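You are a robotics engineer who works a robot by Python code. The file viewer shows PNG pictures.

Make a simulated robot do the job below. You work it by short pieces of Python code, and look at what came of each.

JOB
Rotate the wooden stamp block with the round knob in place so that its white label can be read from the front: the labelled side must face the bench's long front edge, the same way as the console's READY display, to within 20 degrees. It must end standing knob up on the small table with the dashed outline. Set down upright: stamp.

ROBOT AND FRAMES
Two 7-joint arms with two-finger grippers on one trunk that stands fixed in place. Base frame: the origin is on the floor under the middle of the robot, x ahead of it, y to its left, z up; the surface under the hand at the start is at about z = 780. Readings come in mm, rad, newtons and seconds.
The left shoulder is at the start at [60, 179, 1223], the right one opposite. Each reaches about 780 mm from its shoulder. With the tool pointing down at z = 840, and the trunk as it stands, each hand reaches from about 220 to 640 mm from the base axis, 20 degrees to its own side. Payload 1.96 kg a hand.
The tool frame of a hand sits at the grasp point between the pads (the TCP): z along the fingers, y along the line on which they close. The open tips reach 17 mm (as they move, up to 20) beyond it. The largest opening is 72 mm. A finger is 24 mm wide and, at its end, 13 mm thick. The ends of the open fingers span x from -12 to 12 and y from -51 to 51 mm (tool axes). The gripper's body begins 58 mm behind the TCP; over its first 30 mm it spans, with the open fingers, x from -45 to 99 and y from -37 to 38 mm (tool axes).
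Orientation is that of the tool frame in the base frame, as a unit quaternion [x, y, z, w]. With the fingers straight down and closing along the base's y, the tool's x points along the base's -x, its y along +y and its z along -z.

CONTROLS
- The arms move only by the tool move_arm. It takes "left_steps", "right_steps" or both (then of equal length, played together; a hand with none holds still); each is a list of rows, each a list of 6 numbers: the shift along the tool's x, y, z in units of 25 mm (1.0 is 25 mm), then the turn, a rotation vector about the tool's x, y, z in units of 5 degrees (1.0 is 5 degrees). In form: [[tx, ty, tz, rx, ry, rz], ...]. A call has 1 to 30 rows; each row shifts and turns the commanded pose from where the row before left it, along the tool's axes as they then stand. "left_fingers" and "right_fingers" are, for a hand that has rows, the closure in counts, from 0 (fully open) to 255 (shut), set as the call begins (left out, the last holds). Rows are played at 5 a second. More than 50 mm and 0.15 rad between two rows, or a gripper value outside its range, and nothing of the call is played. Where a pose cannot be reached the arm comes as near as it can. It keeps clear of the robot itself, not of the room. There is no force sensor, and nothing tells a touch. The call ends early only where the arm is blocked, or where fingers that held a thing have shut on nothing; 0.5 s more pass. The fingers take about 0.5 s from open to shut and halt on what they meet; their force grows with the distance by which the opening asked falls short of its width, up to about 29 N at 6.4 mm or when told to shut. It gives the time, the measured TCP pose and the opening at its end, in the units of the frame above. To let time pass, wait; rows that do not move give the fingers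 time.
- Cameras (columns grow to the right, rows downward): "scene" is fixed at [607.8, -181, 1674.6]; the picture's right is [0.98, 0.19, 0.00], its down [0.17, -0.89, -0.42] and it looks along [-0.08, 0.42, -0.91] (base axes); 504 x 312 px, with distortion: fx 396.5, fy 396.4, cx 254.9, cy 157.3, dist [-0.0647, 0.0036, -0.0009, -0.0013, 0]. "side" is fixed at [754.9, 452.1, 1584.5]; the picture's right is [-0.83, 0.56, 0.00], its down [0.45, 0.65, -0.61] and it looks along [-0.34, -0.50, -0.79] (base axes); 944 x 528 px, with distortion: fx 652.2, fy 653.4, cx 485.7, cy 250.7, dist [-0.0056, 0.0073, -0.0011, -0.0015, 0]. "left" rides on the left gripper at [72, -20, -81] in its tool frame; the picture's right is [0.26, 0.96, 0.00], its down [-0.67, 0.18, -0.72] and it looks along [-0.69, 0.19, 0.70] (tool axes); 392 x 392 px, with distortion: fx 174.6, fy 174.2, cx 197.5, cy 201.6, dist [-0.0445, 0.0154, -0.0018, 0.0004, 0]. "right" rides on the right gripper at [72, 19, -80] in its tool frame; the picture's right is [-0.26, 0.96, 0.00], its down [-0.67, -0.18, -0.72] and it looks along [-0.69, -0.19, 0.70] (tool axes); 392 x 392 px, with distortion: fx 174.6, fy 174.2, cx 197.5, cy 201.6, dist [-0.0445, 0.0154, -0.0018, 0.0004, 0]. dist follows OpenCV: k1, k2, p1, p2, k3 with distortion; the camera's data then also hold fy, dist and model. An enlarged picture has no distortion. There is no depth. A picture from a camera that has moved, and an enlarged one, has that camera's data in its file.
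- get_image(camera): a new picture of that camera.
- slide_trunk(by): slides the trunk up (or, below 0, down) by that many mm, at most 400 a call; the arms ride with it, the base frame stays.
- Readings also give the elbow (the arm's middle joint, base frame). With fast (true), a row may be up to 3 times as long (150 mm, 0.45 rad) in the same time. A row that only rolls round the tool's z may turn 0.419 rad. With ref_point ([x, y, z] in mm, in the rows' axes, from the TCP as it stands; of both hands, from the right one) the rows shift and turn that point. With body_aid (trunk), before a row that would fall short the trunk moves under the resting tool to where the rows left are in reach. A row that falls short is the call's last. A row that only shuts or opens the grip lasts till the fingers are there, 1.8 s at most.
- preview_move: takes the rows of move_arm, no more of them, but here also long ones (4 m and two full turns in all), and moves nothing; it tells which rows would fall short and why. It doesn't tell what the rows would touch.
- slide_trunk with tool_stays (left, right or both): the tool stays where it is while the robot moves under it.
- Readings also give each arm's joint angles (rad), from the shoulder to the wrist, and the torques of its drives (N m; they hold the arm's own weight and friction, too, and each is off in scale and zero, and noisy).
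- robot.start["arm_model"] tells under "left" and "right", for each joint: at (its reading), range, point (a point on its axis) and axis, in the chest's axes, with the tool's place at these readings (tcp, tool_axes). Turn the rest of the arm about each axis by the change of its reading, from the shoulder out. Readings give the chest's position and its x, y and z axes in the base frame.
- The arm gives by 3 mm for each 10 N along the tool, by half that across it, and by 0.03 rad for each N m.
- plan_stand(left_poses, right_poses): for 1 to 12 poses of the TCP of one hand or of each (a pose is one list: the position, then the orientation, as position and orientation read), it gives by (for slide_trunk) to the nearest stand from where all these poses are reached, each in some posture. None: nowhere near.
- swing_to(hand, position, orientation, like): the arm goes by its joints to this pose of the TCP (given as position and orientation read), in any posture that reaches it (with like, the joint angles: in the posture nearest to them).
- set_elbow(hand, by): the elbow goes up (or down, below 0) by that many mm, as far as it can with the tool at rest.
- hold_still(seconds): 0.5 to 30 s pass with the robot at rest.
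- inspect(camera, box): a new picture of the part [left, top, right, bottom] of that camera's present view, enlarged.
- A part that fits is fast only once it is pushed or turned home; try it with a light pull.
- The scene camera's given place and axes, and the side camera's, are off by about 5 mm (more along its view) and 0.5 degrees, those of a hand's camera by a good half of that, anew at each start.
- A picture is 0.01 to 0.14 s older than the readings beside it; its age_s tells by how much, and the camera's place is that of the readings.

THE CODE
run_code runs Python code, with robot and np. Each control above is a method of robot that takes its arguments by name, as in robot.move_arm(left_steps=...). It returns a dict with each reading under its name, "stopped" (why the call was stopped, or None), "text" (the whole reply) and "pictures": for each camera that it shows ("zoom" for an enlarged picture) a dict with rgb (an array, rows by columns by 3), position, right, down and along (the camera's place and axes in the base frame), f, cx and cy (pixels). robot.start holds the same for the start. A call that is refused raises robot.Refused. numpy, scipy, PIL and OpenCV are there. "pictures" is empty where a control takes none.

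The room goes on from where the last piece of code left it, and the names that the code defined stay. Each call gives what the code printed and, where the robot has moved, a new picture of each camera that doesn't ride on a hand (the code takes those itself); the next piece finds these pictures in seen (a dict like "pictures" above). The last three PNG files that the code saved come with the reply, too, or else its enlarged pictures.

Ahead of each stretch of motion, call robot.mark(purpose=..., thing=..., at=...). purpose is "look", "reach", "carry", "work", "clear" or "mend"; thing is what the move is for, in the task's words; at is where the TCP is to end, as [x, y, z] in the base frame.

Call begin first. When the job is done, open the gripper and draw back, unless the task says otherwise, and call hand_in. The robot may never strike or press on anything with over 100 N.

Request:
begin()

```text
The code runs in /workdir/runs/start0.
clock: 0.0
left_position: [336.8, 220.1, 1071.1]
left_orientation: [0.001, 1.0, 0.001, -0.001]
left_width: 72.3
left_joint angles: [0.099, 0.101, -0.047, 2.388, 0.007, 0.653, -0.152]
left_joint torques: [-0.18, -7.27, 0.53, -4.86, 0.03, 0.06, -0.02]
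left_elbow: [121.2, 187.9, 1488.1]
right_position: [392.2, -85.9, 1141.8]
right_orientation: [0.0, 1.0, 0.0, -0.002]
right_width: 71.9
right_joint angles: [-0.33, 0.133, -0.065, 2.065, 0.01, 0.944, 0.26]
right_joint torques: [-0.06, -8.01, 0.25, -6.06, 0.03, 0.08, -0.03]
right_elbow: [127.1, -156.9, 1487.1]
trunk travel left (down, up): [-768.0, 222.0]
chest position: [1.6, 0.5, 1222.3]
chest axes: [[1.0, 0.0, -0.0012], [0.0, 1.0, -0.0003], [0.0012, 0.0003, 1.0]]
at 0 s; pictures: scene, side
```

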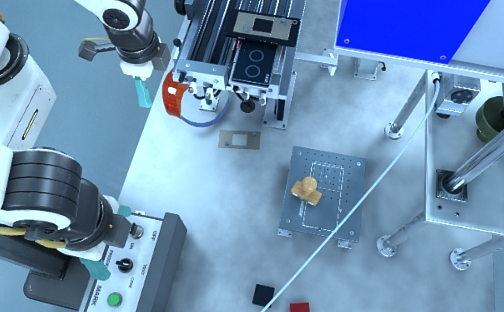

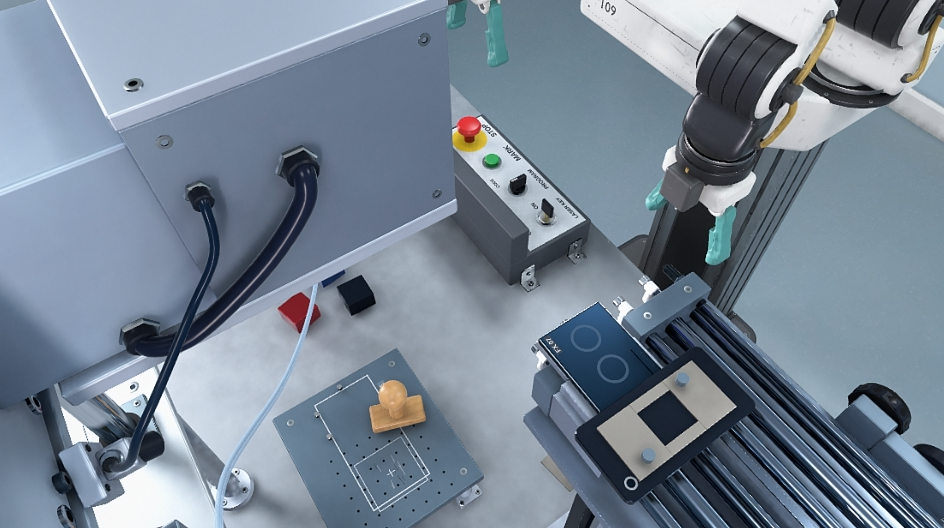

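```python
print(robot.start.keys())
print(robot.start['text'])
print(robot.start['arm_model'])
from PIL import Image
def save(p,name): Image.fromarray(p['rgb']).save(name)
r1=robot.inspect(camera='scene',box=[270,155,350,225]); 
r2=robot.inspect(camera='side',box=[350,360,450,450])
r3=robot.inspect(camera='scene',box=[60,190,220,312])
for i,r in enumerate([r1,r2,r3]):
    p=r['pictures']['zoom']; save(p,f'z{i}.png'); print({k:v for k,v in p.items() if k!='rgb'},p['rgb'].shape)
```

```text
dict_keys(['stopped', 'text', 'clock', 'left_position', 'left_orientation', 'left_width', 'left_joint angles', 'left_joint torques', 'left_elbow', 'right_position', 'right_orientation', 'right_width', 'right_joint angles', 'right_joint torques', 'right_elbow', 'trunk travel left (down, up)', 'chest position', 'chest axes', 'pictures', 'arm_model'])
clock: 0.0
left_position: [336.8, 220.1, 1071.1]
left_orientation: [0.001, 1.0, 0.001, -0.001]
left_width: 72.3
left_joint angles: [0.099, 0.101, -0.047, 2.388, 0.007, 0.653, -0.152]
left_joint torques: [-0.18, -7.27, 0.53, -4.86, 0.03, 0.06, -0.02]
left_elbow: [121.2, 187.9, 1488.1]
right_position: [392.2, -85.9, 1141.8]
right_orientation: [0.0, 1.0, 0.0, -0.002]
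right_width: 71.9
right_joint angles: [-0.33, 0.133, -0.065, 2.065, 0.01, 0.944, 0.26]
right_joint torques: [-0.06, -8.01, 0.25, -6.06, 0.03, 0.08, -0.03]
right_elbow: [127.1, -156.9, 1487.1]
trunk travel left (down, up): [-768.0, 222.0]
chest position: [1.6, 0.5, 1222.3]
chest axes: [[1.0, 0.0, -0.0012], [0.0, 1.0, -0.0003], [0.0012, 0.0003, 1.0]]
{'left': {'at': [0.09948, 0.10071, -0.04677, 2.38813, 0.00768, 0.65275, -0.15219], 'range': [[-2.25147, 2.25147], [-0.31416, 2.70526], [-2.56563, 2.56563], [0.03491, 2.56563], [-2.86234, 2.86234], [-2.00713, 0.95993], [-3.00197, 3.00197]], 'point': [[58.6, 178.2, -99.5], [58.5, 178.2, 0.5], [66.5, 178.9, 81.1], [119.2, 185.8, 265.7], [206.6, 198.9, 207.2], [334.7, 218.6, 38.3], [334.7, 218.6, -31.7]], 'axis': [[-0.0012, -0.0003, 1.0], [-0.0994, 0.995, 0.0002], [-0.0989, -0.0097, -0.9951], [-0.1456, 0.9893, 0.0049], [-0.6014, -0.0924, 0.7936], [-0.1517, 0.9884, 0.0001], [-0.0014, -0.0004, 1.0]], 'slides': [False, False, False, False, False, False, False], 'tcp': [334.9, 218.7, -149.7], 'tool_axes': [[-1.0, -0.0001, -0.0014], [-0.0001, 1.0, 0.0004], [0.0014, 0.0004, -1.0]]}, 'right': {'at': [-0.33057, 0.13195, -0.06493, 2.06507, 0.01065, 0.94492, 0.26023], 'range': [[-2.25147, 2.25147], [-0.31416, 2.70526], [-2.56563, 2.56563], [0.03491, 2.56563], [-2.86234, 2.86234], [-2.00713, 0.95993], [-3.00197, 3.00197]], 'point': [[58.6, -178.9, -99.6], [58.5, -178.9, 0.4], [68.5, -175.5, 80.7], [124.8, -158.5, 263.5], [222.8, -132.1, 233.0], [389.7, -87.7, 108.5], [389.8, -87.6, 38.5]], 'axis': [[0.0012, 0.0003, -1.0], [-0.3246, 0.9458, -0.0001], [0.1232, 0.0424, 0.9915], [-0.2631, 0.9647, -0.0085], [0.7839, 0.2086, -0.5848], [-0.2571, 0.9664, 0.0001], [0.0013, 0.0004, -1.0]], 'slides': [False, False, False, False, False, False, False], 'tcp':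 [389.9, -87.6, -79.5], 'tool_axes': [[-1.0, 0.0001, -0.0013], [0.0001, 1.0, 0.0004], [0.0013, 0.0004, -1.0]]}}
{'position': array([ 607.8, -181. , 1674.6]), 'right': array([0.9825, 0.1862, 0.    ]), 'down': array([ 0.1687, -0.8901, -0.4234]), 'along': array([-0.0788,  0.416 , -0.906 ]), 'f': 1757.9, 'cx': 6.1, 'cy': 9.9, 'age_s': 0.094} (313, 504, 3)
{'position': array([ 754.9,  452.1, 1584.5]), 'right': array([-0.8253,  0.5648,  0.    ]), 'down': array([ 0.448 ,  0.6547, -0.6088]), 'along': array([-0.3438, -0.5024, -0.7933]), 'f': 3787.6, 'cx': 969.3, 'cy': -634.0, 'age_s': 0.088} (523, 944, 3)
{'position': array([ 607.8, -181. , 1674.6]), 'right': array([0.9825, 0.1862, 0.    ]), 'down': array([ 0.1687, -0.8901, -0.4234]), 'along': array([-0.0788,  0.416 , -0.906 ]), 'f': 981.8, 'cx': 542.6, 'cy': -81.1, 'age_s': 0.094} (313, 504, 3)
at 0 s; pictures: z0.png, z1.png, z2.png
```

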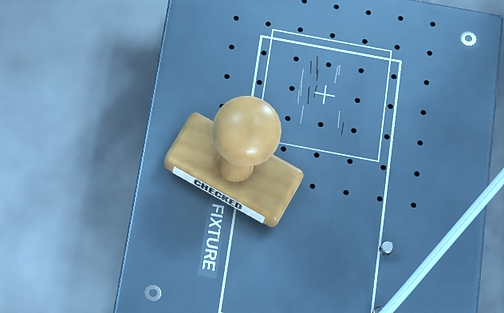

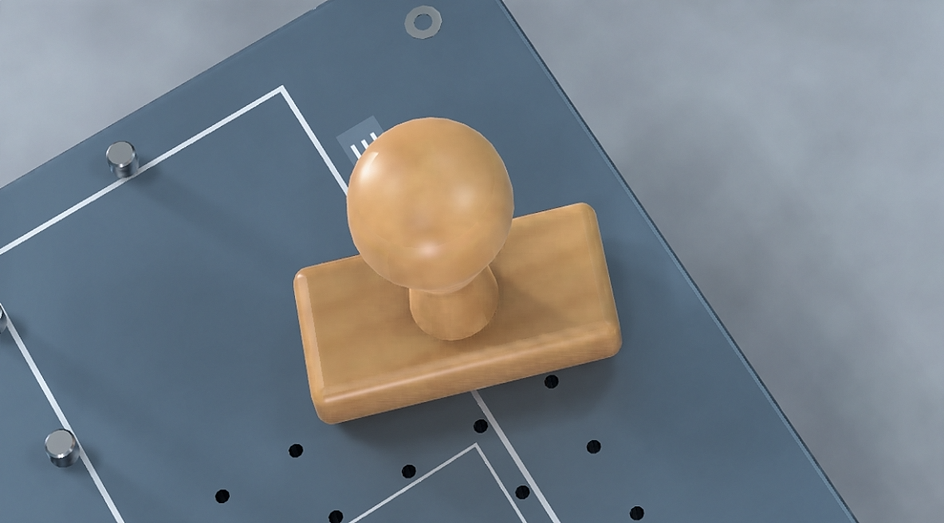

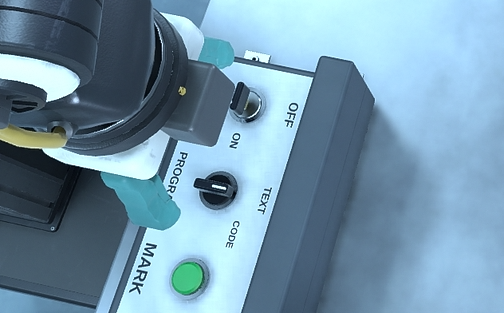

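```python
Z={}
def zoom(cam,box,name):
    r=robot.inspect(camera=cam,box=box); p=r['pictures']['zoom']; Z[name]=p; save(p,name+'.png'); print(name,p['rgb'].shape,p['f'],p['cx'],p['cy']); return p
Z['z0']=r1['pictures']['zoom'];Z['z1']=r2['pictures']['zoom'];Z['z2']=r3['pictures']['zoom']
p=robot.start['pictures']['scene']
Image.fromarray(p['rgb']).resize((1512,936),Image.BICUBIC).save('sc.png')
zoom('scene',[284,170,330,212],'a')
zoom('side',[400,60,720,320],'b')
print({k:v for k,v in p.items() if k!='rgb'})
```

```text
a (313, 504, 3) 2929.9 -134.6 -93.7
b (523, 944, 3) 1312.9 321.7 383.2
{'position': array([ 607.8, -181. , 1674.6]), 'right': array([0.9825, 0.1862, 0.    ]), 'down': array([ 0.1687, -0.8901, -0.4234]), 'along': array([-0.0788,  0.416 , -0.906 ]), 'f': 396.5, 'cx': 254.9, 'cy': 157.3, 'fy': 396.4, 'dist': array([-0.0647,  0.0036, -0.0009, -0.0013,  0.    ]), 'model': 'radial', 'age_s': 0.094}
at 0 s; pictures: sc.png, a.png, b.png
```

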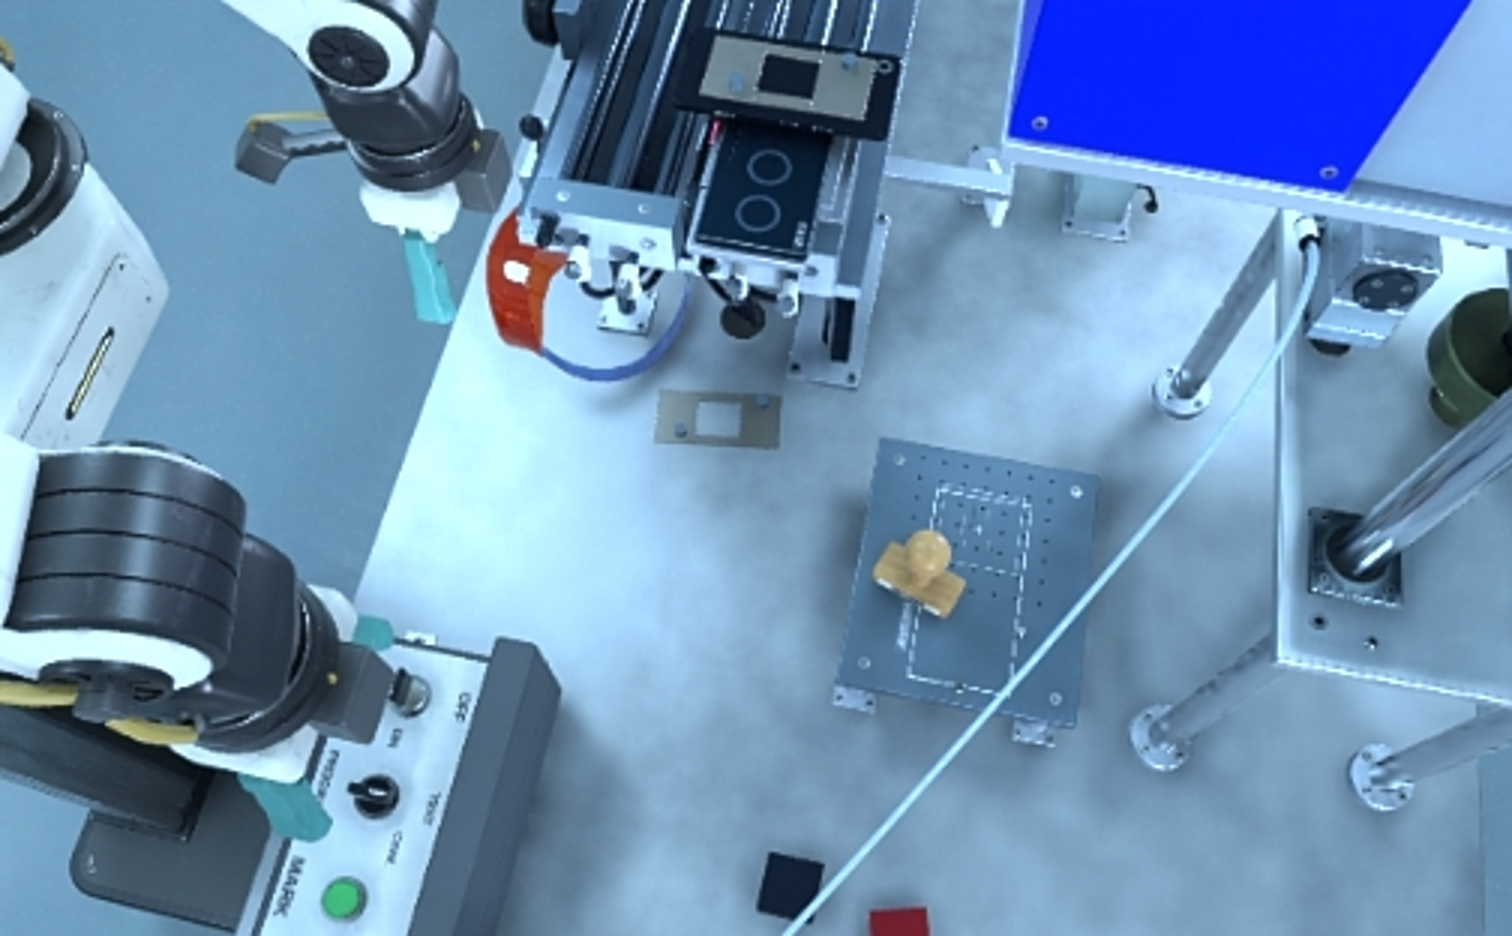

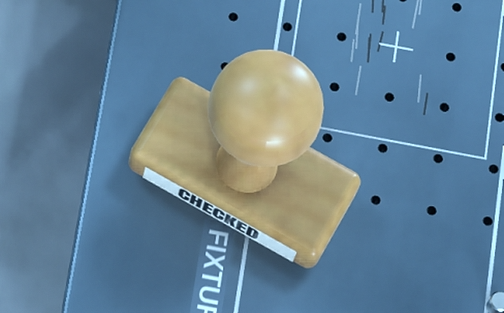

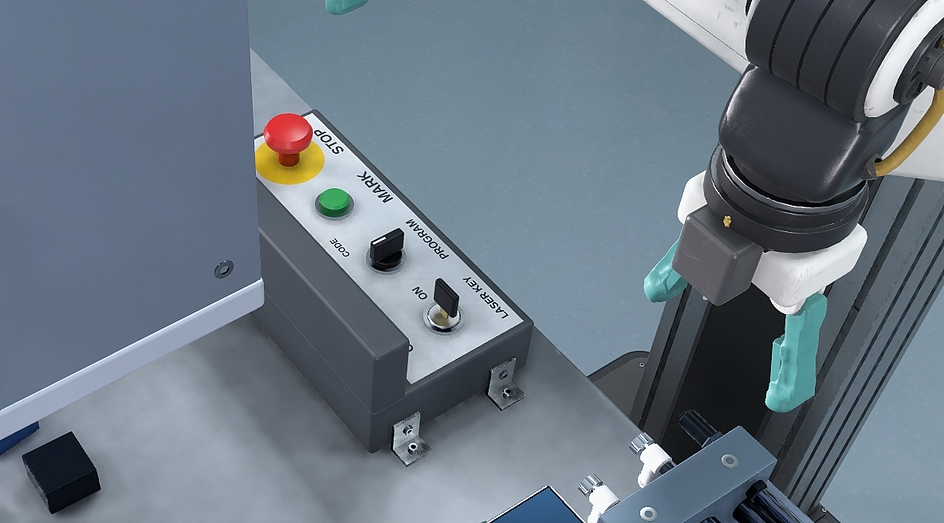

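```python
import cv2
np.set_printoptions(precision=2,suppress=True)
def ray(p,u,v):
    if 'dist' in p:
        K=np.array([[p['f'],0,p['cx']],[0,p.get('fy',p['f']),p['cy']],[0,0,1]])
        x,y=cv2.undistortPoints(np.array([[[u,v]]],float),K,np.array(p['dist']))[0,0]
    else: x,y=(u-p['cx'])/p['f'],(v-p['cy'])/p['f']
    d=x*np.array(p['right'])+y*np.array(p['down'])+np.array(p['along'])
    return np.array(p['position'],float),d/np.linalg.norm(d)
def tri(*rs):
    A=np.zeros((3,3));b=np.zeros(3)
    for o,d in rs:
        M=np.eye(3)-np.outer(d,d);A+=M;b+=M@o
    X=np.linalg.solve(A,b)
    return X,[float(np.linalg.norm(np.cross(X-o,d))) for o,d in rs]
def atz(r,z):
    o,d=r; return o+d*(z-o[2])/d[2]
def proj(p,X):
    X=np.atleast_2d(np.array(X,float))-p['position']
    c=np.stack([X@p['right'],X@p['down'],X@p['along']],1)
    if 'dist' in p:
        K=np.array([[p['f'],0,p['cx']],[0,p.get('fy',p['f']),p['cy']],[0,0,1]])
        return cv2.projectPoints(c,np.zeros(3),np.zeros(3),K,np.array(p['dist']))[0][:,0]
    return c[:,:2]/c[:,2:]*p['f']+[p['cx'],p['cy']]
SC=robot.start['pictures']['scene'];SD=robot.start['pictures']['side']
K,e=tri(ray(Z['a'],266.5,107),ray(Z['z1'],430,205));print('knob',K,e)
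print('diam',115/Z['a']['f']*np.dot(K-SC['position'],SC['along']),166/Z['z1']['f']*np.dot(K-SD['position'],SD['along']))
# table features
print('screw',tri(ray(Z['z0'],153,293),ray(Z['z1'],423,21)))
print('pin',tri(ray(Z['z0'],388,246),ray(Z['z1'],60,444)))
print('corner table',tri(ray(SC,835/3-.33,684/3-.33),ray(SD,396,348)))
print('corner table',tri(ray(SC,1076/3-.33,725/3-.33),ray(SD,273,419)))
print('black cube',tri(ray(SC,264,294),ray(SD,355,291)))
for uv in [(358,587),(450,330)]: print('edge',atz(ray(SC,uv[0]/3,uv[1]/3),780))
for uv in [(252,50),(640,432)]: print('edge',atz(ray(Z['b'],*uv),780))
zoom('side',[0,0,480,420],'c');zoom('scene',[300,0,504,160],'d');zoom('side',[200,270,520,528],'e')
```

```text
knob [662.56 131.94 905.98] [0.5492477588662182, 0.5492477588663174]
diam 32.27299043559514 32.031749979191204
screw (array([633.69,  64.57, 844.63]), [0.06993150918808609, 0.06993150918814448])
pin (array([741.89, 108.11, 848.79]), [0.8360676170535737, 0.8360676170535964])
corner table (array([616.26,  46.64, 841.27]), [1.1203573916493421, 1.1203573916493512])
corner table (array([787.29,  48.16, 843.35]), [0.6236618728327313, 0.6236618728324332])
black cube (array([611.42, -89.58, 801.52]), [1.3439137342825804, 1.3439137342824647])
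edge [229.47  69.23 780.  ]
edge [231.22 313.91 780.  ]
edge [ 233.9  -427.65  780.  ]
edge [235.05 115.74 780.  ]
c (523, 944, 3) 813.5 632.1 311.8
d (313, 504, 3) 745.1 5.5 307.0
e (523, 944, 3) 1321.2 726.2 -39.1
at 0 s; pictures: c.png, d.png, e.png
```

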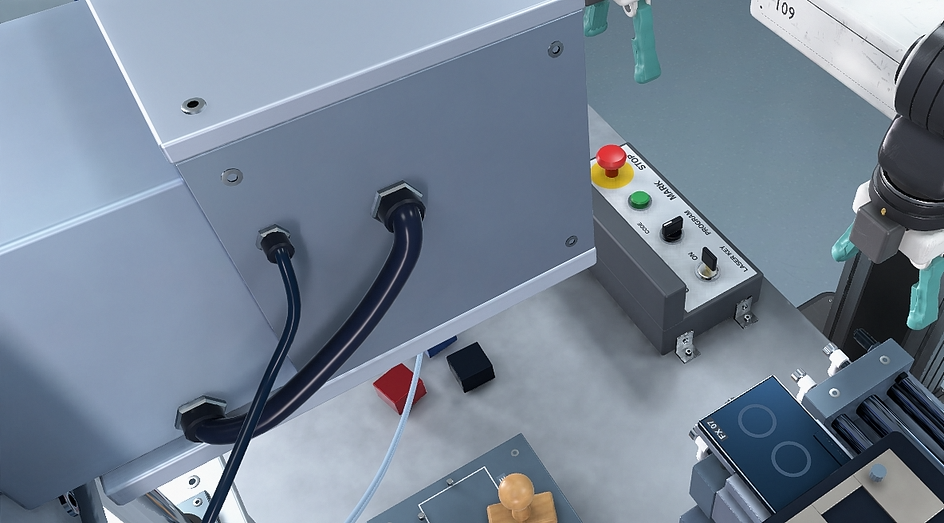

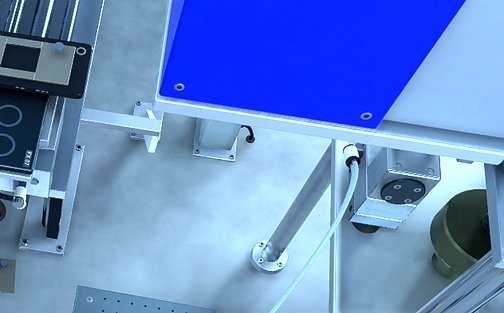

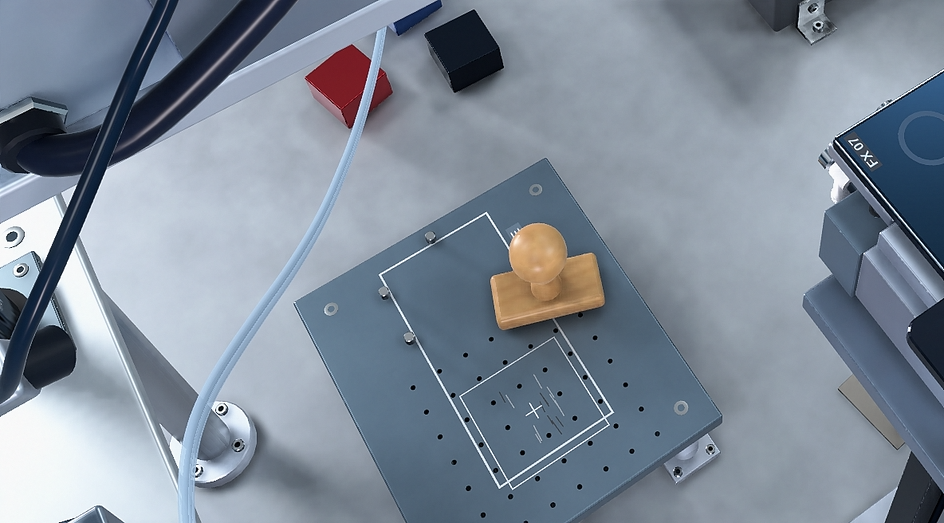

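```python
for z in range(1100,1420,30):
    print(z, atz(ray(Z['d'],155,111),z), atz(ray(Z['c'],597,261),z))
print('other end')
for z in range(1100,1420,30):
    print(z, atz(ray(Z['d'],378,129),z), atz(ray(Z['c'],296,367),z))
# cable
sc_c=[(1308,270),(1290,330),(1250,400),(1200,465),(1100,585),(1000,700),(900,812),(790,932)]
sd_c=[(382,30),(372,80),(352,140),(325,210),(280,290),(230,355),(195,420),(185,500)]
from scipy.interpolate import interp1d
f=interp1d(np.arange(8),np.array(sd_c),axis=0,kind='cubic')
for uv in sc_c:
    r=ray(SC,uv[0]/3-.33,uv[1]/3-.33)
    best=min([(tri(r,ray(Z['e'],*f(t)))[1][0],t) for t in np.linspace(0,7,300)])
    print(uv,best,tri(r,ray(Z['e'],*f(best[1])))[0])
print('FX plate corner',tri(ray(SC,805/3-.33,258/3-.33),ray(Z['e'],833,140)))
print('FX plate corner2',tri(ray(SC,695/3-.33,243/3-.33),ray(Z['b'],548,487)))
print('carrier pin',tri(ray(SC,850/3-.33,62/3-.33),ray(SD,648,455)))
print('carrier pin',tri(ray(SC,736/3-.33,80/3-.33),ray(SD,682,379)))
# stamp block corners (top)
for z in (855,860,865):
  print(z,[atz(ray(Z['a'],*uv),z)[:2] for uv in [(178,76),(362,176),(314,256),(128,154)]])
  print(z,[atz(ray(Z['z1'],*uv),z)[:2] for uv in [(617,328),(315,398),(294,270),(594,201)]])
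a,b=atz(ray(Z['a'],145,167),857),atz(ray(Z['a'],297,251),857);print(a,b,np.degrees(np.arctan2(*(b-a)[1::-1])))
```

```text
1100 [ 661.28  316.14 1100.  ] [ 539.26   87.96 1100.  ]
1130 [ 658.49  290.18 1130.  ] [ 552.61  110.51 1130.  ]
1160 [ 655.69  264.23 1160.  ] [ 565.96  133.06 1160.  ]
1190 [ 652.9   238.27 1190.  ] [ 579.31  155.6  1190.  ]
1220 [ 650.11  212.32 1220.  ] [ 592.67  178.15 1220.  ]
1250 [ 647.32  186.36 1250.  ] [ 606.02  200.7  1250.  ]
1280 [ 644.53  160.4  1280.  ] [ 619.37  223.24 1280.  ]
1310 [ 641.73  134.45 1310.  ] [ 632.72  245.79 1310.  ]
1340 [ 638.94  108.49 1340.  ] [ 646.08  268.34 1340.  ]
1370 [ 636.15   82.54 1370.  ] [ 659.43  290.89 1370.  ]
1400 [ 633.36   56.58 1400.  ] [ 672.78  313.43 1400.  ]
other end
1100 [ 873.44  334.26 1100.  ] [ 770.91   50.78 1100.  ]
1130 [ 859.57  307.35 1130.  ] [ 769.92   75.63 1130.  ]
1160 [ 845.7   280.45 1160.  ] [ 768.92  100.48 1160.  ]
1190 [ 831.83  253.55 1190.  ] [ 767.93  125.33 1190.  ]
1220 [ 817.96  226.65 1220.  ] [ 766.94  150.18 1220.  ]
1250 [ 804.09  199.75 1250.  ] [ 765.95  175.03 1250.  ]
1280 [ 790.22  172.85 1280.  ] [ 764.96  199.88 1280.  ]
1310 [ 776.35  145.94 1310.  ] [ 763.97  224.73 1310.  ]
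1340 [ 762.49  119.04 1340.  ] [ 762.98  249.58 1340.  ]
1370 [ 748.62   92.14 1370.  ] [ 761.99  274.43 1370.  ]
1400 [ 734.75   65.24 1400.  ] [ 761.    299.27 1400.  ]
(1308, 270) (1.4801458674842223, np.float64(7.0)) [ 833.57  248.21 1130.3 ]
(1290, 330) (0.4579505605399282, np.float64(7.0)) [ 838.77  232.14 1093.74]
(1250, 400) (0.07407815270106617, np.float64(5.735785953177257)) [ 823.02  192.38 1075.01]
(1200, 465) (0.026919656982456536, np.float64(4.799331103678929)) [ 804.98  161.43 1044.1 ]
(1100, 585) (0.1163689381203319, np.float64(3.4648829431438126)) [765.37 100.34 981.67]
(1000, 700) (0.035694362486242075, np.float64(1.9899665551839463)) [718.31  29.01 938.99]
(900, 812) (0.7038859192718928, np.float64(0.0)) [668.73 -46.97 914.99]
(790, 932) (21.015141680058807, np.float64(0.0)) [ 634.65 -125.64  805.21]
FX plate corner (array([ 552.46,  239.03, 1077.43]), [0.06994855730456226, 0.06994855730464891])
FX plate corner2 (array([ 483.61,  238.63, 1076.29]), [0.817710382277311, 0.817710382277349])
carrier pin (array([ 556.21,  375.63, 1103.99]), [1.1285532381987846, 1.1285532381986003])
carrier pin (array([ 489.4 ,  345.47, 1104.73]), [0.33268439183179876, 0.33268439183173776])
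855 [array([639.33, 157.5 ]), array([697.36, 136.12]), array([686.43, 108.84]), array([628.27, 130.06])]
855 [array([636.96, 153.01]), array([694.69, 131.47]), array([685.16, 104.81]), array([626.49, 126.46])]
860 [array([639.14, 155.43]), array([696.81, 134.18]), array([685.95, 107.08]), array([628.14, 128.16])]
860 [array([637.77, 155.06]), array([695.1 , 133.66]), array([685.64, 107.19]), array([627.37, 128.69])]
865 [array([638.95, 153.37]), array([696.26, 132.25]), array([685.47, 105.31]), array([628.02, 126.27])]
865 [array([638.58, 157.11]), array([695.52, 135.86]), array([686.12, 109.57]), array([628.25, 130.92])]
[633.77 126.2  857.  ] [681.17 108.73 857.  ] -20.22624878600214
at 0 s; pictures: none, as the robot has not moved
```

```python
L0=robot.get_image(camera='left')['pictures']['left'];R0=robot.get_image(camera='right')['pictures']['right']
def big(p,name,s=2.5): 
    h,w=p['rgb'].shape[:2]; Image.fromarray(p['rgb']).resize((int(w*s),int(h*s)),Image.BICUBIC).save(name)
big(L0,'L0.png');big(R0,'R0.png')
zoom('scene',[150,30,310,135],'f')
```

```text
f (313, 504, 3) 1166.4 325.8 378.2
at 0 s; pictures: L0.png, R0.png, f.png
```

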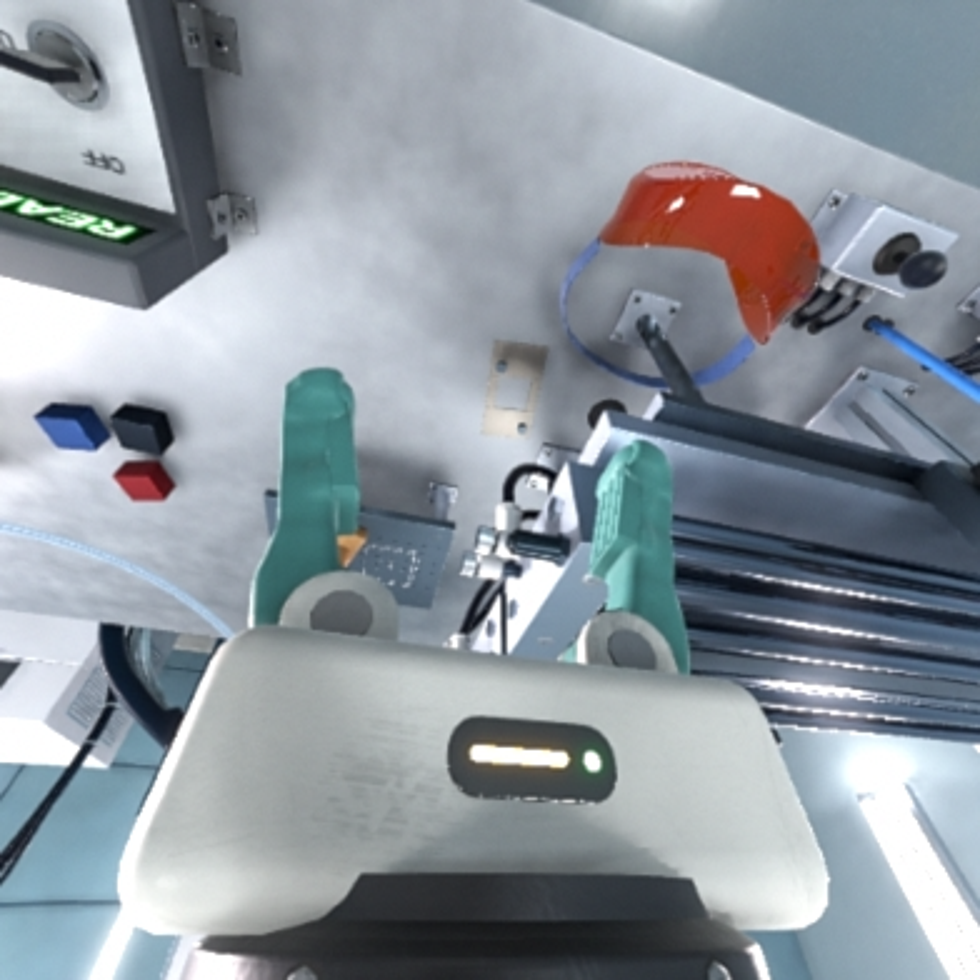

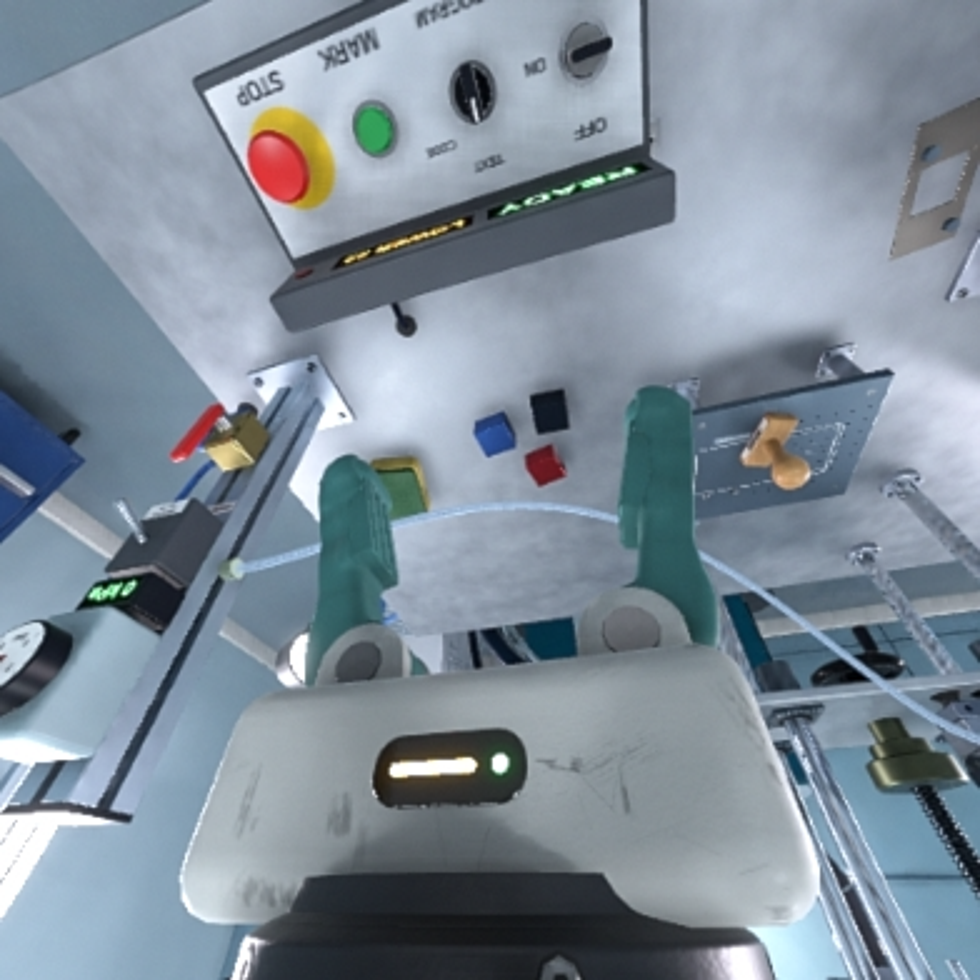

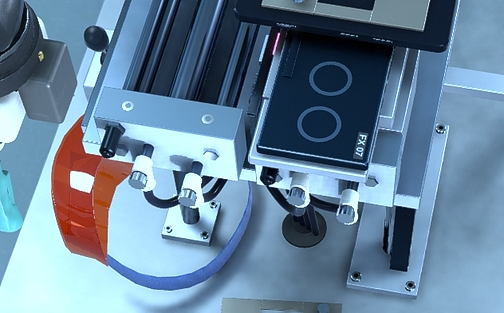

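```python
print('fit1',tri(ray(Z['f'],139,181),ray(Z['b'],640,444)))
print('fit2',tri(ray(Z['f'],187,198),ray(Z['b'],589,485)))
print('screw1',tri(ray(Z['f'],128,106),ray(Z['b'],729,460)))
print('screw2',tri(ray(Z['f'],208,119),ray(Z['b'],648,514)))
print('black',tri(ray(Z['f'],107,151),ray(Z['b'],689,418)))
p=zoom('right',[285,155,335,205],'g')
zoom('side',[500,250,760,528],'h')
zoom('right',[170,40,290,110],'i')
print(proj(p,K))
```

```text
fit1 (array([ 405.94,  228.81, 1037.13]), [0.3397398195846587, 0.3397398195846516])
fit2 (array([ 437.33,  228.55, 1026.21]), [0.6085376033011014, 0.6085376033012008])
screw1 (array([ 391.52,  269.42, 1060.2 ]), [0.47692254655862504, 0.4769225465586703])
screw2 (array([ 444.7 ,  269.66, 1059.52]), [0.16848656386690533, 0.16848656386675664])
black (array([ 384.78,  237.34, 1052.88]), [0.41062461681430207, 0.41062461681431833])
g (392, 392, 3) 1311.7 -664.1 360.8
h (523, 944, 3) 1224.2 199.9 1.2
i (392, 392, 3) 555.4 89.8 607.4
[[218.88 263.31]]
at 0 s; pictures: g.png, h.png, i.png
```

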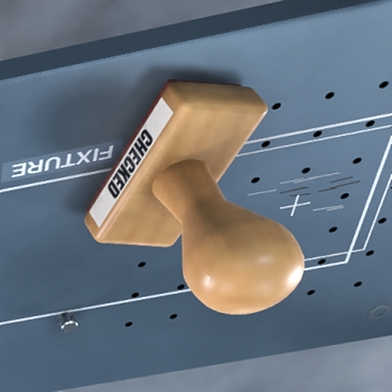

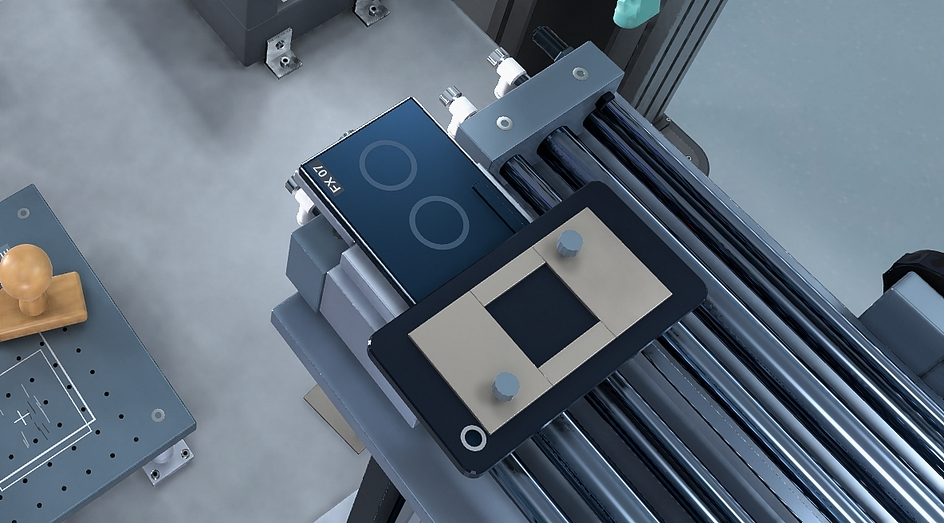

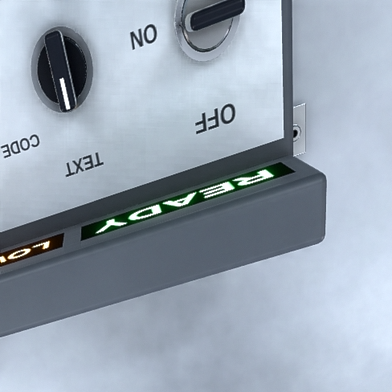

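```python
from scipy.spatial.transform import Rotation as Rot, Slerp
from scipy.optimize import least_squares
AM=robot.start['arm_model'];CH=np.array(robot.start['chest position']);CA=np.array(robot.start['chest axes']).T
def fk(hand,q,dz=0):
    m=AM[hand];R=np.eye(3);t=np.zeros(3);pts=[]
    for i in range(7):
        p=np.array(m['point'][i]);a=np.array(m['axis'][i]);a=a/np.linalg.norm(a)
        pts.append(R@p+t)
        Ri=Rot.from_rotvec(a*(q[i]-m['at'][i])).as_matrix()
        t=t+R@(p-Ri@p);R=R@Ri
    pts.append(R@np.array(m['tcp'])+t)
    return np.array(pts)@CA.T+CH+[0,0,dz],CA@R@np.array(m['tool_axes']).T
R_down=np.diag([-1.,1,-1])
def ori(az,tilt,roll=0):
    return (Rot.from_euler('z',az,degrees=True)*Rot.from_euler('y',-tilt,degrees=True)).as_matrix()@R_down@Rot.from_euler('z',roll,degrees=True).as_matrix()
print(ori(0,30))
def geo(hand,P,R,dz):
    S=np.array(AM[hand]['point'][1])+CH+[0,0,dz];W=P-R[:,2]*188
    l1,l2=272.2,315.0;d=np.linalg.norm(W-S)
    if d>l1+l2: return d,None,W
    u=(W-S)/d;be=np.arccos((l2*l2+d*d-l1*l1)/(2*l2*d))
    up=np.array([0,0,1.])-u*u[2];up/=np.linalg.norm(up)
    fa=u*np.cos(be)-up*np.sin(be)
    return d,(np.degrees(np.arccos(fa@R[:,2])),np.degrees(np.arccos(u@R[:,2])-be)),W
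for hand,tilts,azs in [('left',(20,25,30,35,40),(40,45,50,55,60)),('right',(40,45,50,55),(55,62,70))]:
  for dz in (0,-60,-120):
    for tl in tilts:
      for az in azs:
        a=geo(hand,K,ori(az,tl),dz);b=geo(hand,K,ori(az-70,tl),dz)
        if a[1] and b[1] and max(a[0],b[0])<580: print(hand,dz,tl,az,'d',round(a[0]),round(b[0]),'bend',np.round(a[1]),np.round(b[1]),'Wend',np.round(b[2]))
```

```text
[[-0.87  0.    0.5 ]
 [ 0.    1.    0.  ]
 [-0.5   0.   -0.87]]
left 0 20 40 d 577 565 bend [54. 54.] [44. 44.] Wend [ 607.  164. 1083.]
left 0 25 40 d 570 553 bend [48. 47.] [36. 35.] Wend [ 594.  172. 1076.]
left 0 25 45 d 575 550 bend [53. 52.] [34. 33.] Wend [ 591.  166. 1076.]
left 0 30 40 d 563 543 bend [44. 42.] [30. 28.] Wend [ 581.  179. 1069.]
left 0 30 45 d 569 540 bend [49. 47.] [27. 25.] Wend [ 577.  172. 1069.]
left 0 30 50 d 576 537 bend [54. 52.] [24. 23.] Wend [ 574.  164. 1069.]
left 0 35 40 d 557 535 bend [42. 38.] [25. 21.] Wend [ 569.  186. 1060.]
left 0 35 45 d 564 530 bend [47. 43.] [21. 18.] Wend [ 565.  178. 1060.]
left 0 35 50 d 572 527 bend [52. 49.] [18. 16.] Wend [ 561.  169. 1060.]
left 0 40 40 d 553 527 bend [40. 35.] [22. 16.] Wend [ 558.  192. 1050.]
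left 0 40 45 d 561 522 bend [46. 41.] [18. 12.] Wend [ 553.  183. 1050.]
left 0 40 50 d 570 519 bend [51. 48.] [14.  8.] Wend [ 549.  173. 1050.]
left 0 40 55 d 579 516 bend [58. 55.] [10.  6.] Wend [ 546.  163. 1050.]
left -60 20 40 d 566 553 bend [55. 55.] [46. 46.] Wend [ 607.  164. 1083.]
left -60 20 45 d 570 550 bend [59. 58.] [45. 44.] Wend [ 604.  159. 1083.]
left -60 20 50 d 575 548 bend [62. 62.] [43. 43.] Wend [ 602.  154. 1083.]
left -60 20 55 d 580 547 bend [66. 66.] [42. 42.] Wend [ 600.  149. 1083.]
left -60 25 40 d 557 541 bend [50. 49.] [39. 38.] Wend [ 594.  172. 1076.]
left -60 25 45 d 563 538 bend [54. 53.] [37. 36.] Wend [ 591.  166. 1076.]
left -60 25 50 d 568 535 bend [58. 57.] [35. 35.] Wend [ 588.  159. 1076.]
left -60 25 55 d 575 533 bend [62. 61.] [34. 33.] Wend [ 586.  152. 1076.]
left -60 30 40 d 549 529 bend [46. 44.] [33. 31.] Wend [ 581.  179. 1069.]
left -60 30 45 d 556 526 bend [50. 48.] [30. 28.] Wend [ 577.  172. 1069.]
left -60 30 50 d 563 523 bend [55. 53.] [27. 26.] Wend [ 574.  164. 1069.]
left -60 30 55 d 570 521 bend [60. 58.] [25. 25.] Wend [ 572.  156. 1069.]
left -60 30 60 d 578 519 bend [65. 64.] [24. 24.] Wend [ 570.  148. 1069.]
left -60 35 40 d 542 519 bend [43. 39.] [27. 24.] Wend [ 569.  186. 1060.]
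left -60 35 45 d 550 515 bend [48. 44.] [24. 21.] Wend [ 565.  178. 1060.]
left -60 35 50 d 558 512 bend [53. 50.] [21. 19.] Wend [ 561.  169. 1060.]
left -60 35 55 d 567 509 bend [58. 55.] [18. 17.] Wend [ 558.  160. 1060.]
left -60 35 60 d 575 508 bend [64. 62.] [16. 16.] Wend [ 556.  151. 1060.]
left -60 40 40 d 537 511 bend [42. 36.] [24. 18.] Wend [ 558.  192. 1050.]
left -60 40 45 d 545 506 bend [47. 41.] [20. 14.] Wend [ 553.  183. 1050.]
left -60 40 50 d 555 502 bend [52. 47.] [16. 11.] Wend [ 549.  173. 1050.]
left -60 40 55 d 564 499 bend [58. 54.] [12.  9.] Wend [ 546.  163. 1050.]
left -60 40 60 d 574 497 bend [64. 61.] [9. 8.] Wend [ 544.  153. 1050.]
left -120 20 40 d 561 547 bend [60. 59.] [51. 51.] Wend [ 607.  164. 1083.]
left -120 20 45 d 565 545 bend [63. 62.] [50. 49.] Wend [ 604.  159. 1083.]
left -120 20 50 d 570 543 bend [66. 65.] [48. 48.] Wend [ 602.  154. 1083.]
left -120 20 55 d 575 542 bend [69. 69.] [47. 47.] Wend [ 600.  149. 1083.]
left -120 20 60 d 580 541 bend [73. 73.] [47. 47.] Wend [ 599.  143. 1083.]
left -120 25 40 d 551 534 bend [54. 53.] [44. 43.] Wend [ 594.  172. 1076.]
left -120 25 45 d 557 531 bend [58. 56.] [42. 41.] Wend [ 591.  166. 1076.]
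left -120 25 50 d 562 529 bend [61. 60.] [40. 40.] Wend [ 588.  159. 1076.]
left -120 25 55 d 569 527 bend [66. 64.] [39. 39.] Wend [ 586.  152. 1076.]
left -120 25 60 d 575 526 bend [70. 69.] [38. 38.] Wend [ 584.  146. 1076.]
left -120 30 40 d 542 522 bend [50. 48.] [37. 36.] Wend [ 581.  179. 1069.]
left -120 30 45 d 549 518 bend [54. 52.] [34. 33.] Wend [ 577.  172. 1069.]
left -120 30 50 d 556 515 bend [58. 56.] [32. 32.] Wend [ 574.  164. 1069.]
left -120 30 55 d 563 513 bend [63. 61.] [31. 30.] Wend [ 572.  156. 1069.]
left -120 30 60 d 571 512 bend [68. 66.] [29. 29.] Wend [ 570.  148. 1069.]
left -120 35 40 d 534 511 bend [47. 43.] [32. 29.] Wend [ 569.  186. 1060.]
left -120 35 45 d 542 507 bend [51. 48.] [28. 26.] Wend [ 565.  178. 1060.]
left -120 35 50 d 550 503 bend [56. 53.] [25. 24.] Wend [ 561.  169. 1060.]
left -120 35 55 d 559 500 bend [61. 58.] [23. 22.] Wend [ 558.  160. 1060.]
left -120 35 60 d 568 499 bend [66. 64.] [21. 21.] Wend [ 556.  151. 1060.]
left -120 40 40 d 527 501 bend [45. 39.] [27. 22.] Wend [ 558.  192. 1050.]
left -120 40 45 d 536 496 bend [50. 44.] [23. 19.] Wend [ 553.  183. 1050.]
left -120 40 50 d 546 492 bend [55. 50.] [19. 16.] Wend [ 549.  173. 1050.]
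left -120 40 55 d 555 489 bend [60. 56.] [16. 14.] Wend [ 546.  163. 1050.]
left -120 40 60 d 565 487 bend [66. 62.] [13. 13.] Wend [ 544.  153. 1050.]
right -60 55 62 d 578 579 bend [39. 34.] [40. 35.] Wend [ 510.  153. 1014.]
right -120 45 62 d 577 578 bend [46. 43.] [46. 44.] Wend [ 531.  150. 1039.]
right -120 50 62 d 570 571 bend [42. 37.] [42. 38.] Wend [ 520.  152. 1027.]
right -120 55 55 d 553 580 bend [31. 23.] [50. 46.] Wend [ 514.  172. 1014.]
right -120 55 62 d 565 566 bend [39. 33.] [40. 34.] Wend [ 510.  153. 1014.]
at 0 s; pictures: none, as the robot has not moved
```

```python
def pose(r,h='left'): return np.array(r[h+'_position'],float),Rot.from_quat(r[h+'_orientation']).as_matrix()
def rows(P,R,poses):
    out=[]
    for p,r in poses:
        out.append([float(x) for x in np.r_[R.T@(p-P)/25,np.degrees(Rot.from_matrix(R.T@r).as_rotvec())/5]]);P,R=p,r
    return out
def ss(t): t=np.clip(t,0,1); return t*t*(3-2*t)
def bez(c,t):
    c=np.array(c,float)
    while len(c)>1: c=c[:-1]*(1-t)+c[1:]*t
    return c[0]
AZ,TL=47,30
Rg=ori(AZ,TL);Ppre=K-75*Rg[:,2]
P0,R0_=pose(robot.start)
N=18
path=[]
for i in range(1,N+1):
    s=ss(i/N); path.append((bez([P0,[352,100,1085],[585,65,1060],Ppre],s),ori(AZ*s,TL*s)))
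for p,r in path: print(p, 'Lfinger',p+r@[-12,51,17])
rw=rows(P0,R0_,path)
print(np.abs(rw).max(0))
print(robot.preview_move(left_steps=rw)['text'])
full=path+[(K,Rg)]+[(K+[0,0,10],ori(AZ-a,TL)) for a in range(0,71,10)]+[(K,ori(AZ-70,TL))]
r=robot.preview_move(left_steps=rows(P0,R0_,full));print(r)
```

```text
[ 337.26  216.91 1071.46] Lfinger [ 348.96  267.99 1054.52]
[ 339.12  208.04 1072.39] Lfinger [ 349.98  259.37 1055.61]
[ 343.6   194.81 1073.54] Lfinger [ 353.13  246.48 1057.02]
[ 352.16  178.67 1074.45] Lfinger [ 359.92  230.76 1058.28]
[ 365.97  161.15 1074.64] Lfinger [ 371.57  213.64 1058.91]
[ 385.59  143.66 1073.63] Lfinger [ 388.7   196.51 1058.41]
[ 410.79  127.45 1070.98] Lfinger [ 411.14  180.55 1056.34]
[ 440.52  113.48 1066.37] Lfinger [ 437.92  166.69 1052.37]
[ 473.1   102.45 1059.63] Lfinger [ 467.43  155.6  1046.31]
[ 506.44   94.72 1050.76] Lfinger [ 497.66  147.62 1038.15]
[ 538.37   90.32 1039.98] Lfinger [ 526.55  142.79 1028.09]
[ 567.     88.99 1027.73] Lfinger [ 552.28  140.87 1016.53]
[ 590.92   90.18 1014.66] Lfinger [ 573.54  141.37 1004.12]
[ 609.45   93.13 1001.65] Lfinger [589.73 143.59 991.7 ]
[622.61  96.96 989.68] Lfinger [600.94 146.71 980.24]
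[631.01 100.71 979.87] Lfinger [607.86 149.86 970.81]
[635.55 103.47 973.3 ] Lfinger [611.46 152.22 964.49]
[636.98 104.51 970.94] Lfinger [612.57 153.11 962.21]
[1.   0.86 0.79 0.26 0.5  0.76]
every row is in reach
{'stopped': None, 'text': 'every row is in reach', 'every row is in reach': '', 'pictures': {}}
at 0 s; pictures: scene, side
```

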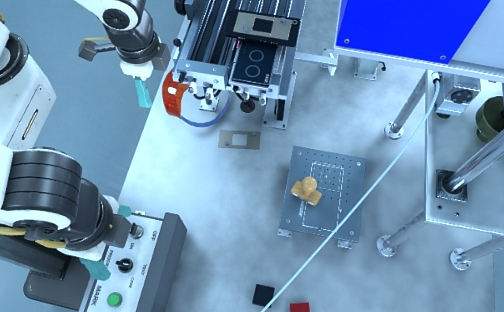

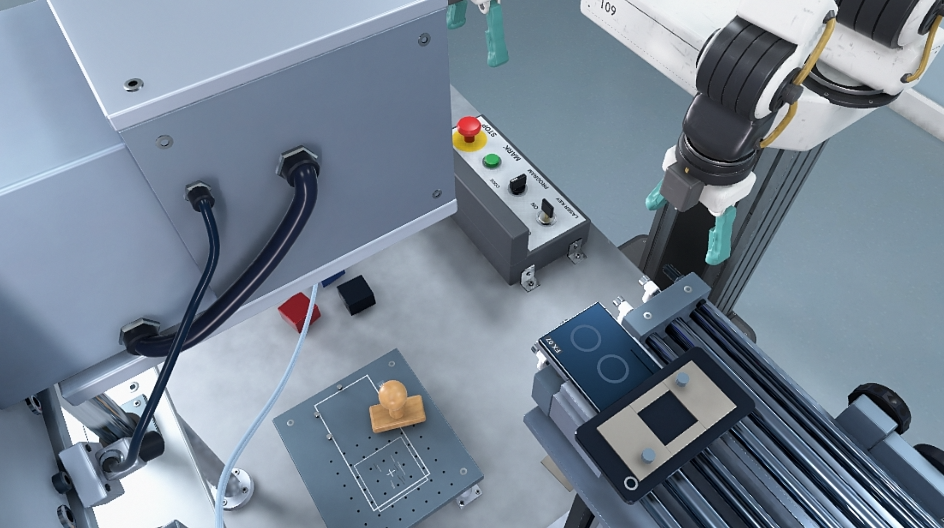

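```python
path=[]
for i in range(1,N+1):
    s=ss(i/N); path.append((bez([P0,[337,95,1095],[590,60,1055],Ppre],s),ori(AZ*s,TL*s)))
rw=rows(P0,R0_,path)
pv=robot.preview_move(left_steps=rw)['text'];print(pv)
assert pv.startswith('every')
robot.mark(purpose='reach',thing='wooden stamp block with the round knob',at=[float(x) for x in K])
r=robot.move_arm(left_steps=rw,left_fingers=0);print(r['text']);last=r
L1=robot.get_image(camera='left')['pictures']['left'];big(L1,'L1.png')
u,v=proj(L1,K)[0];print(u,v)
zoom('left',[int(u-55),int(v-70),int(u+55),int(v+40)],'j');print(proj(Z['j'],K))
```

```text
every row is in reach
clock: 4.8
left_position: [637.6, 104.4, 974.0]
left_orientation: [-0.385, 0.886, 0.103, 0.237]
left_width: 72.3
left_joint angles: [-0.435, 1.176, -0.293, 1.07, -0.319, 0.719, 1.391]
left_joint torques: [0.2, -16.96, -1.32, -6.02, -0.33, -0.07, -0.03]
left_elbow: [302.4, 76.8, 1297.7]
right_position: [392.4, -86.4, 1142.0]
right_orientation: [0.0, 1.0, 0.0, -0.002]
right_width: 71.9
right_joint angles: [-0.332, 0.129, -0.065, 2.066, 0.01, 0.946, 0.262]
right_joint torques: [-0.26, -8.18, 0.36, -6.12, 0.03, 0.09, 0.02]
right_elbow: [125.7, -161.8, 1486.8]
left joints allow a turn about the tool's z of: [4.712, -2.094]
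trunk travel left (down, up): [-768.0, 222.0]
chest position: [1.9, -0.2, 1222.9]
chest axes: [[1.0, 0.0, -0.0021], [0.0, 1.0, 0.0003], [0.0021, -0.0003, 1.0]]
198.34808335452402 136.77474412431883
j (392, 392, 3) 605.4 194.5 480.7
[[197.42 254.53]]
at 5 s; pictures: scene, side, L1.png, j.png
```

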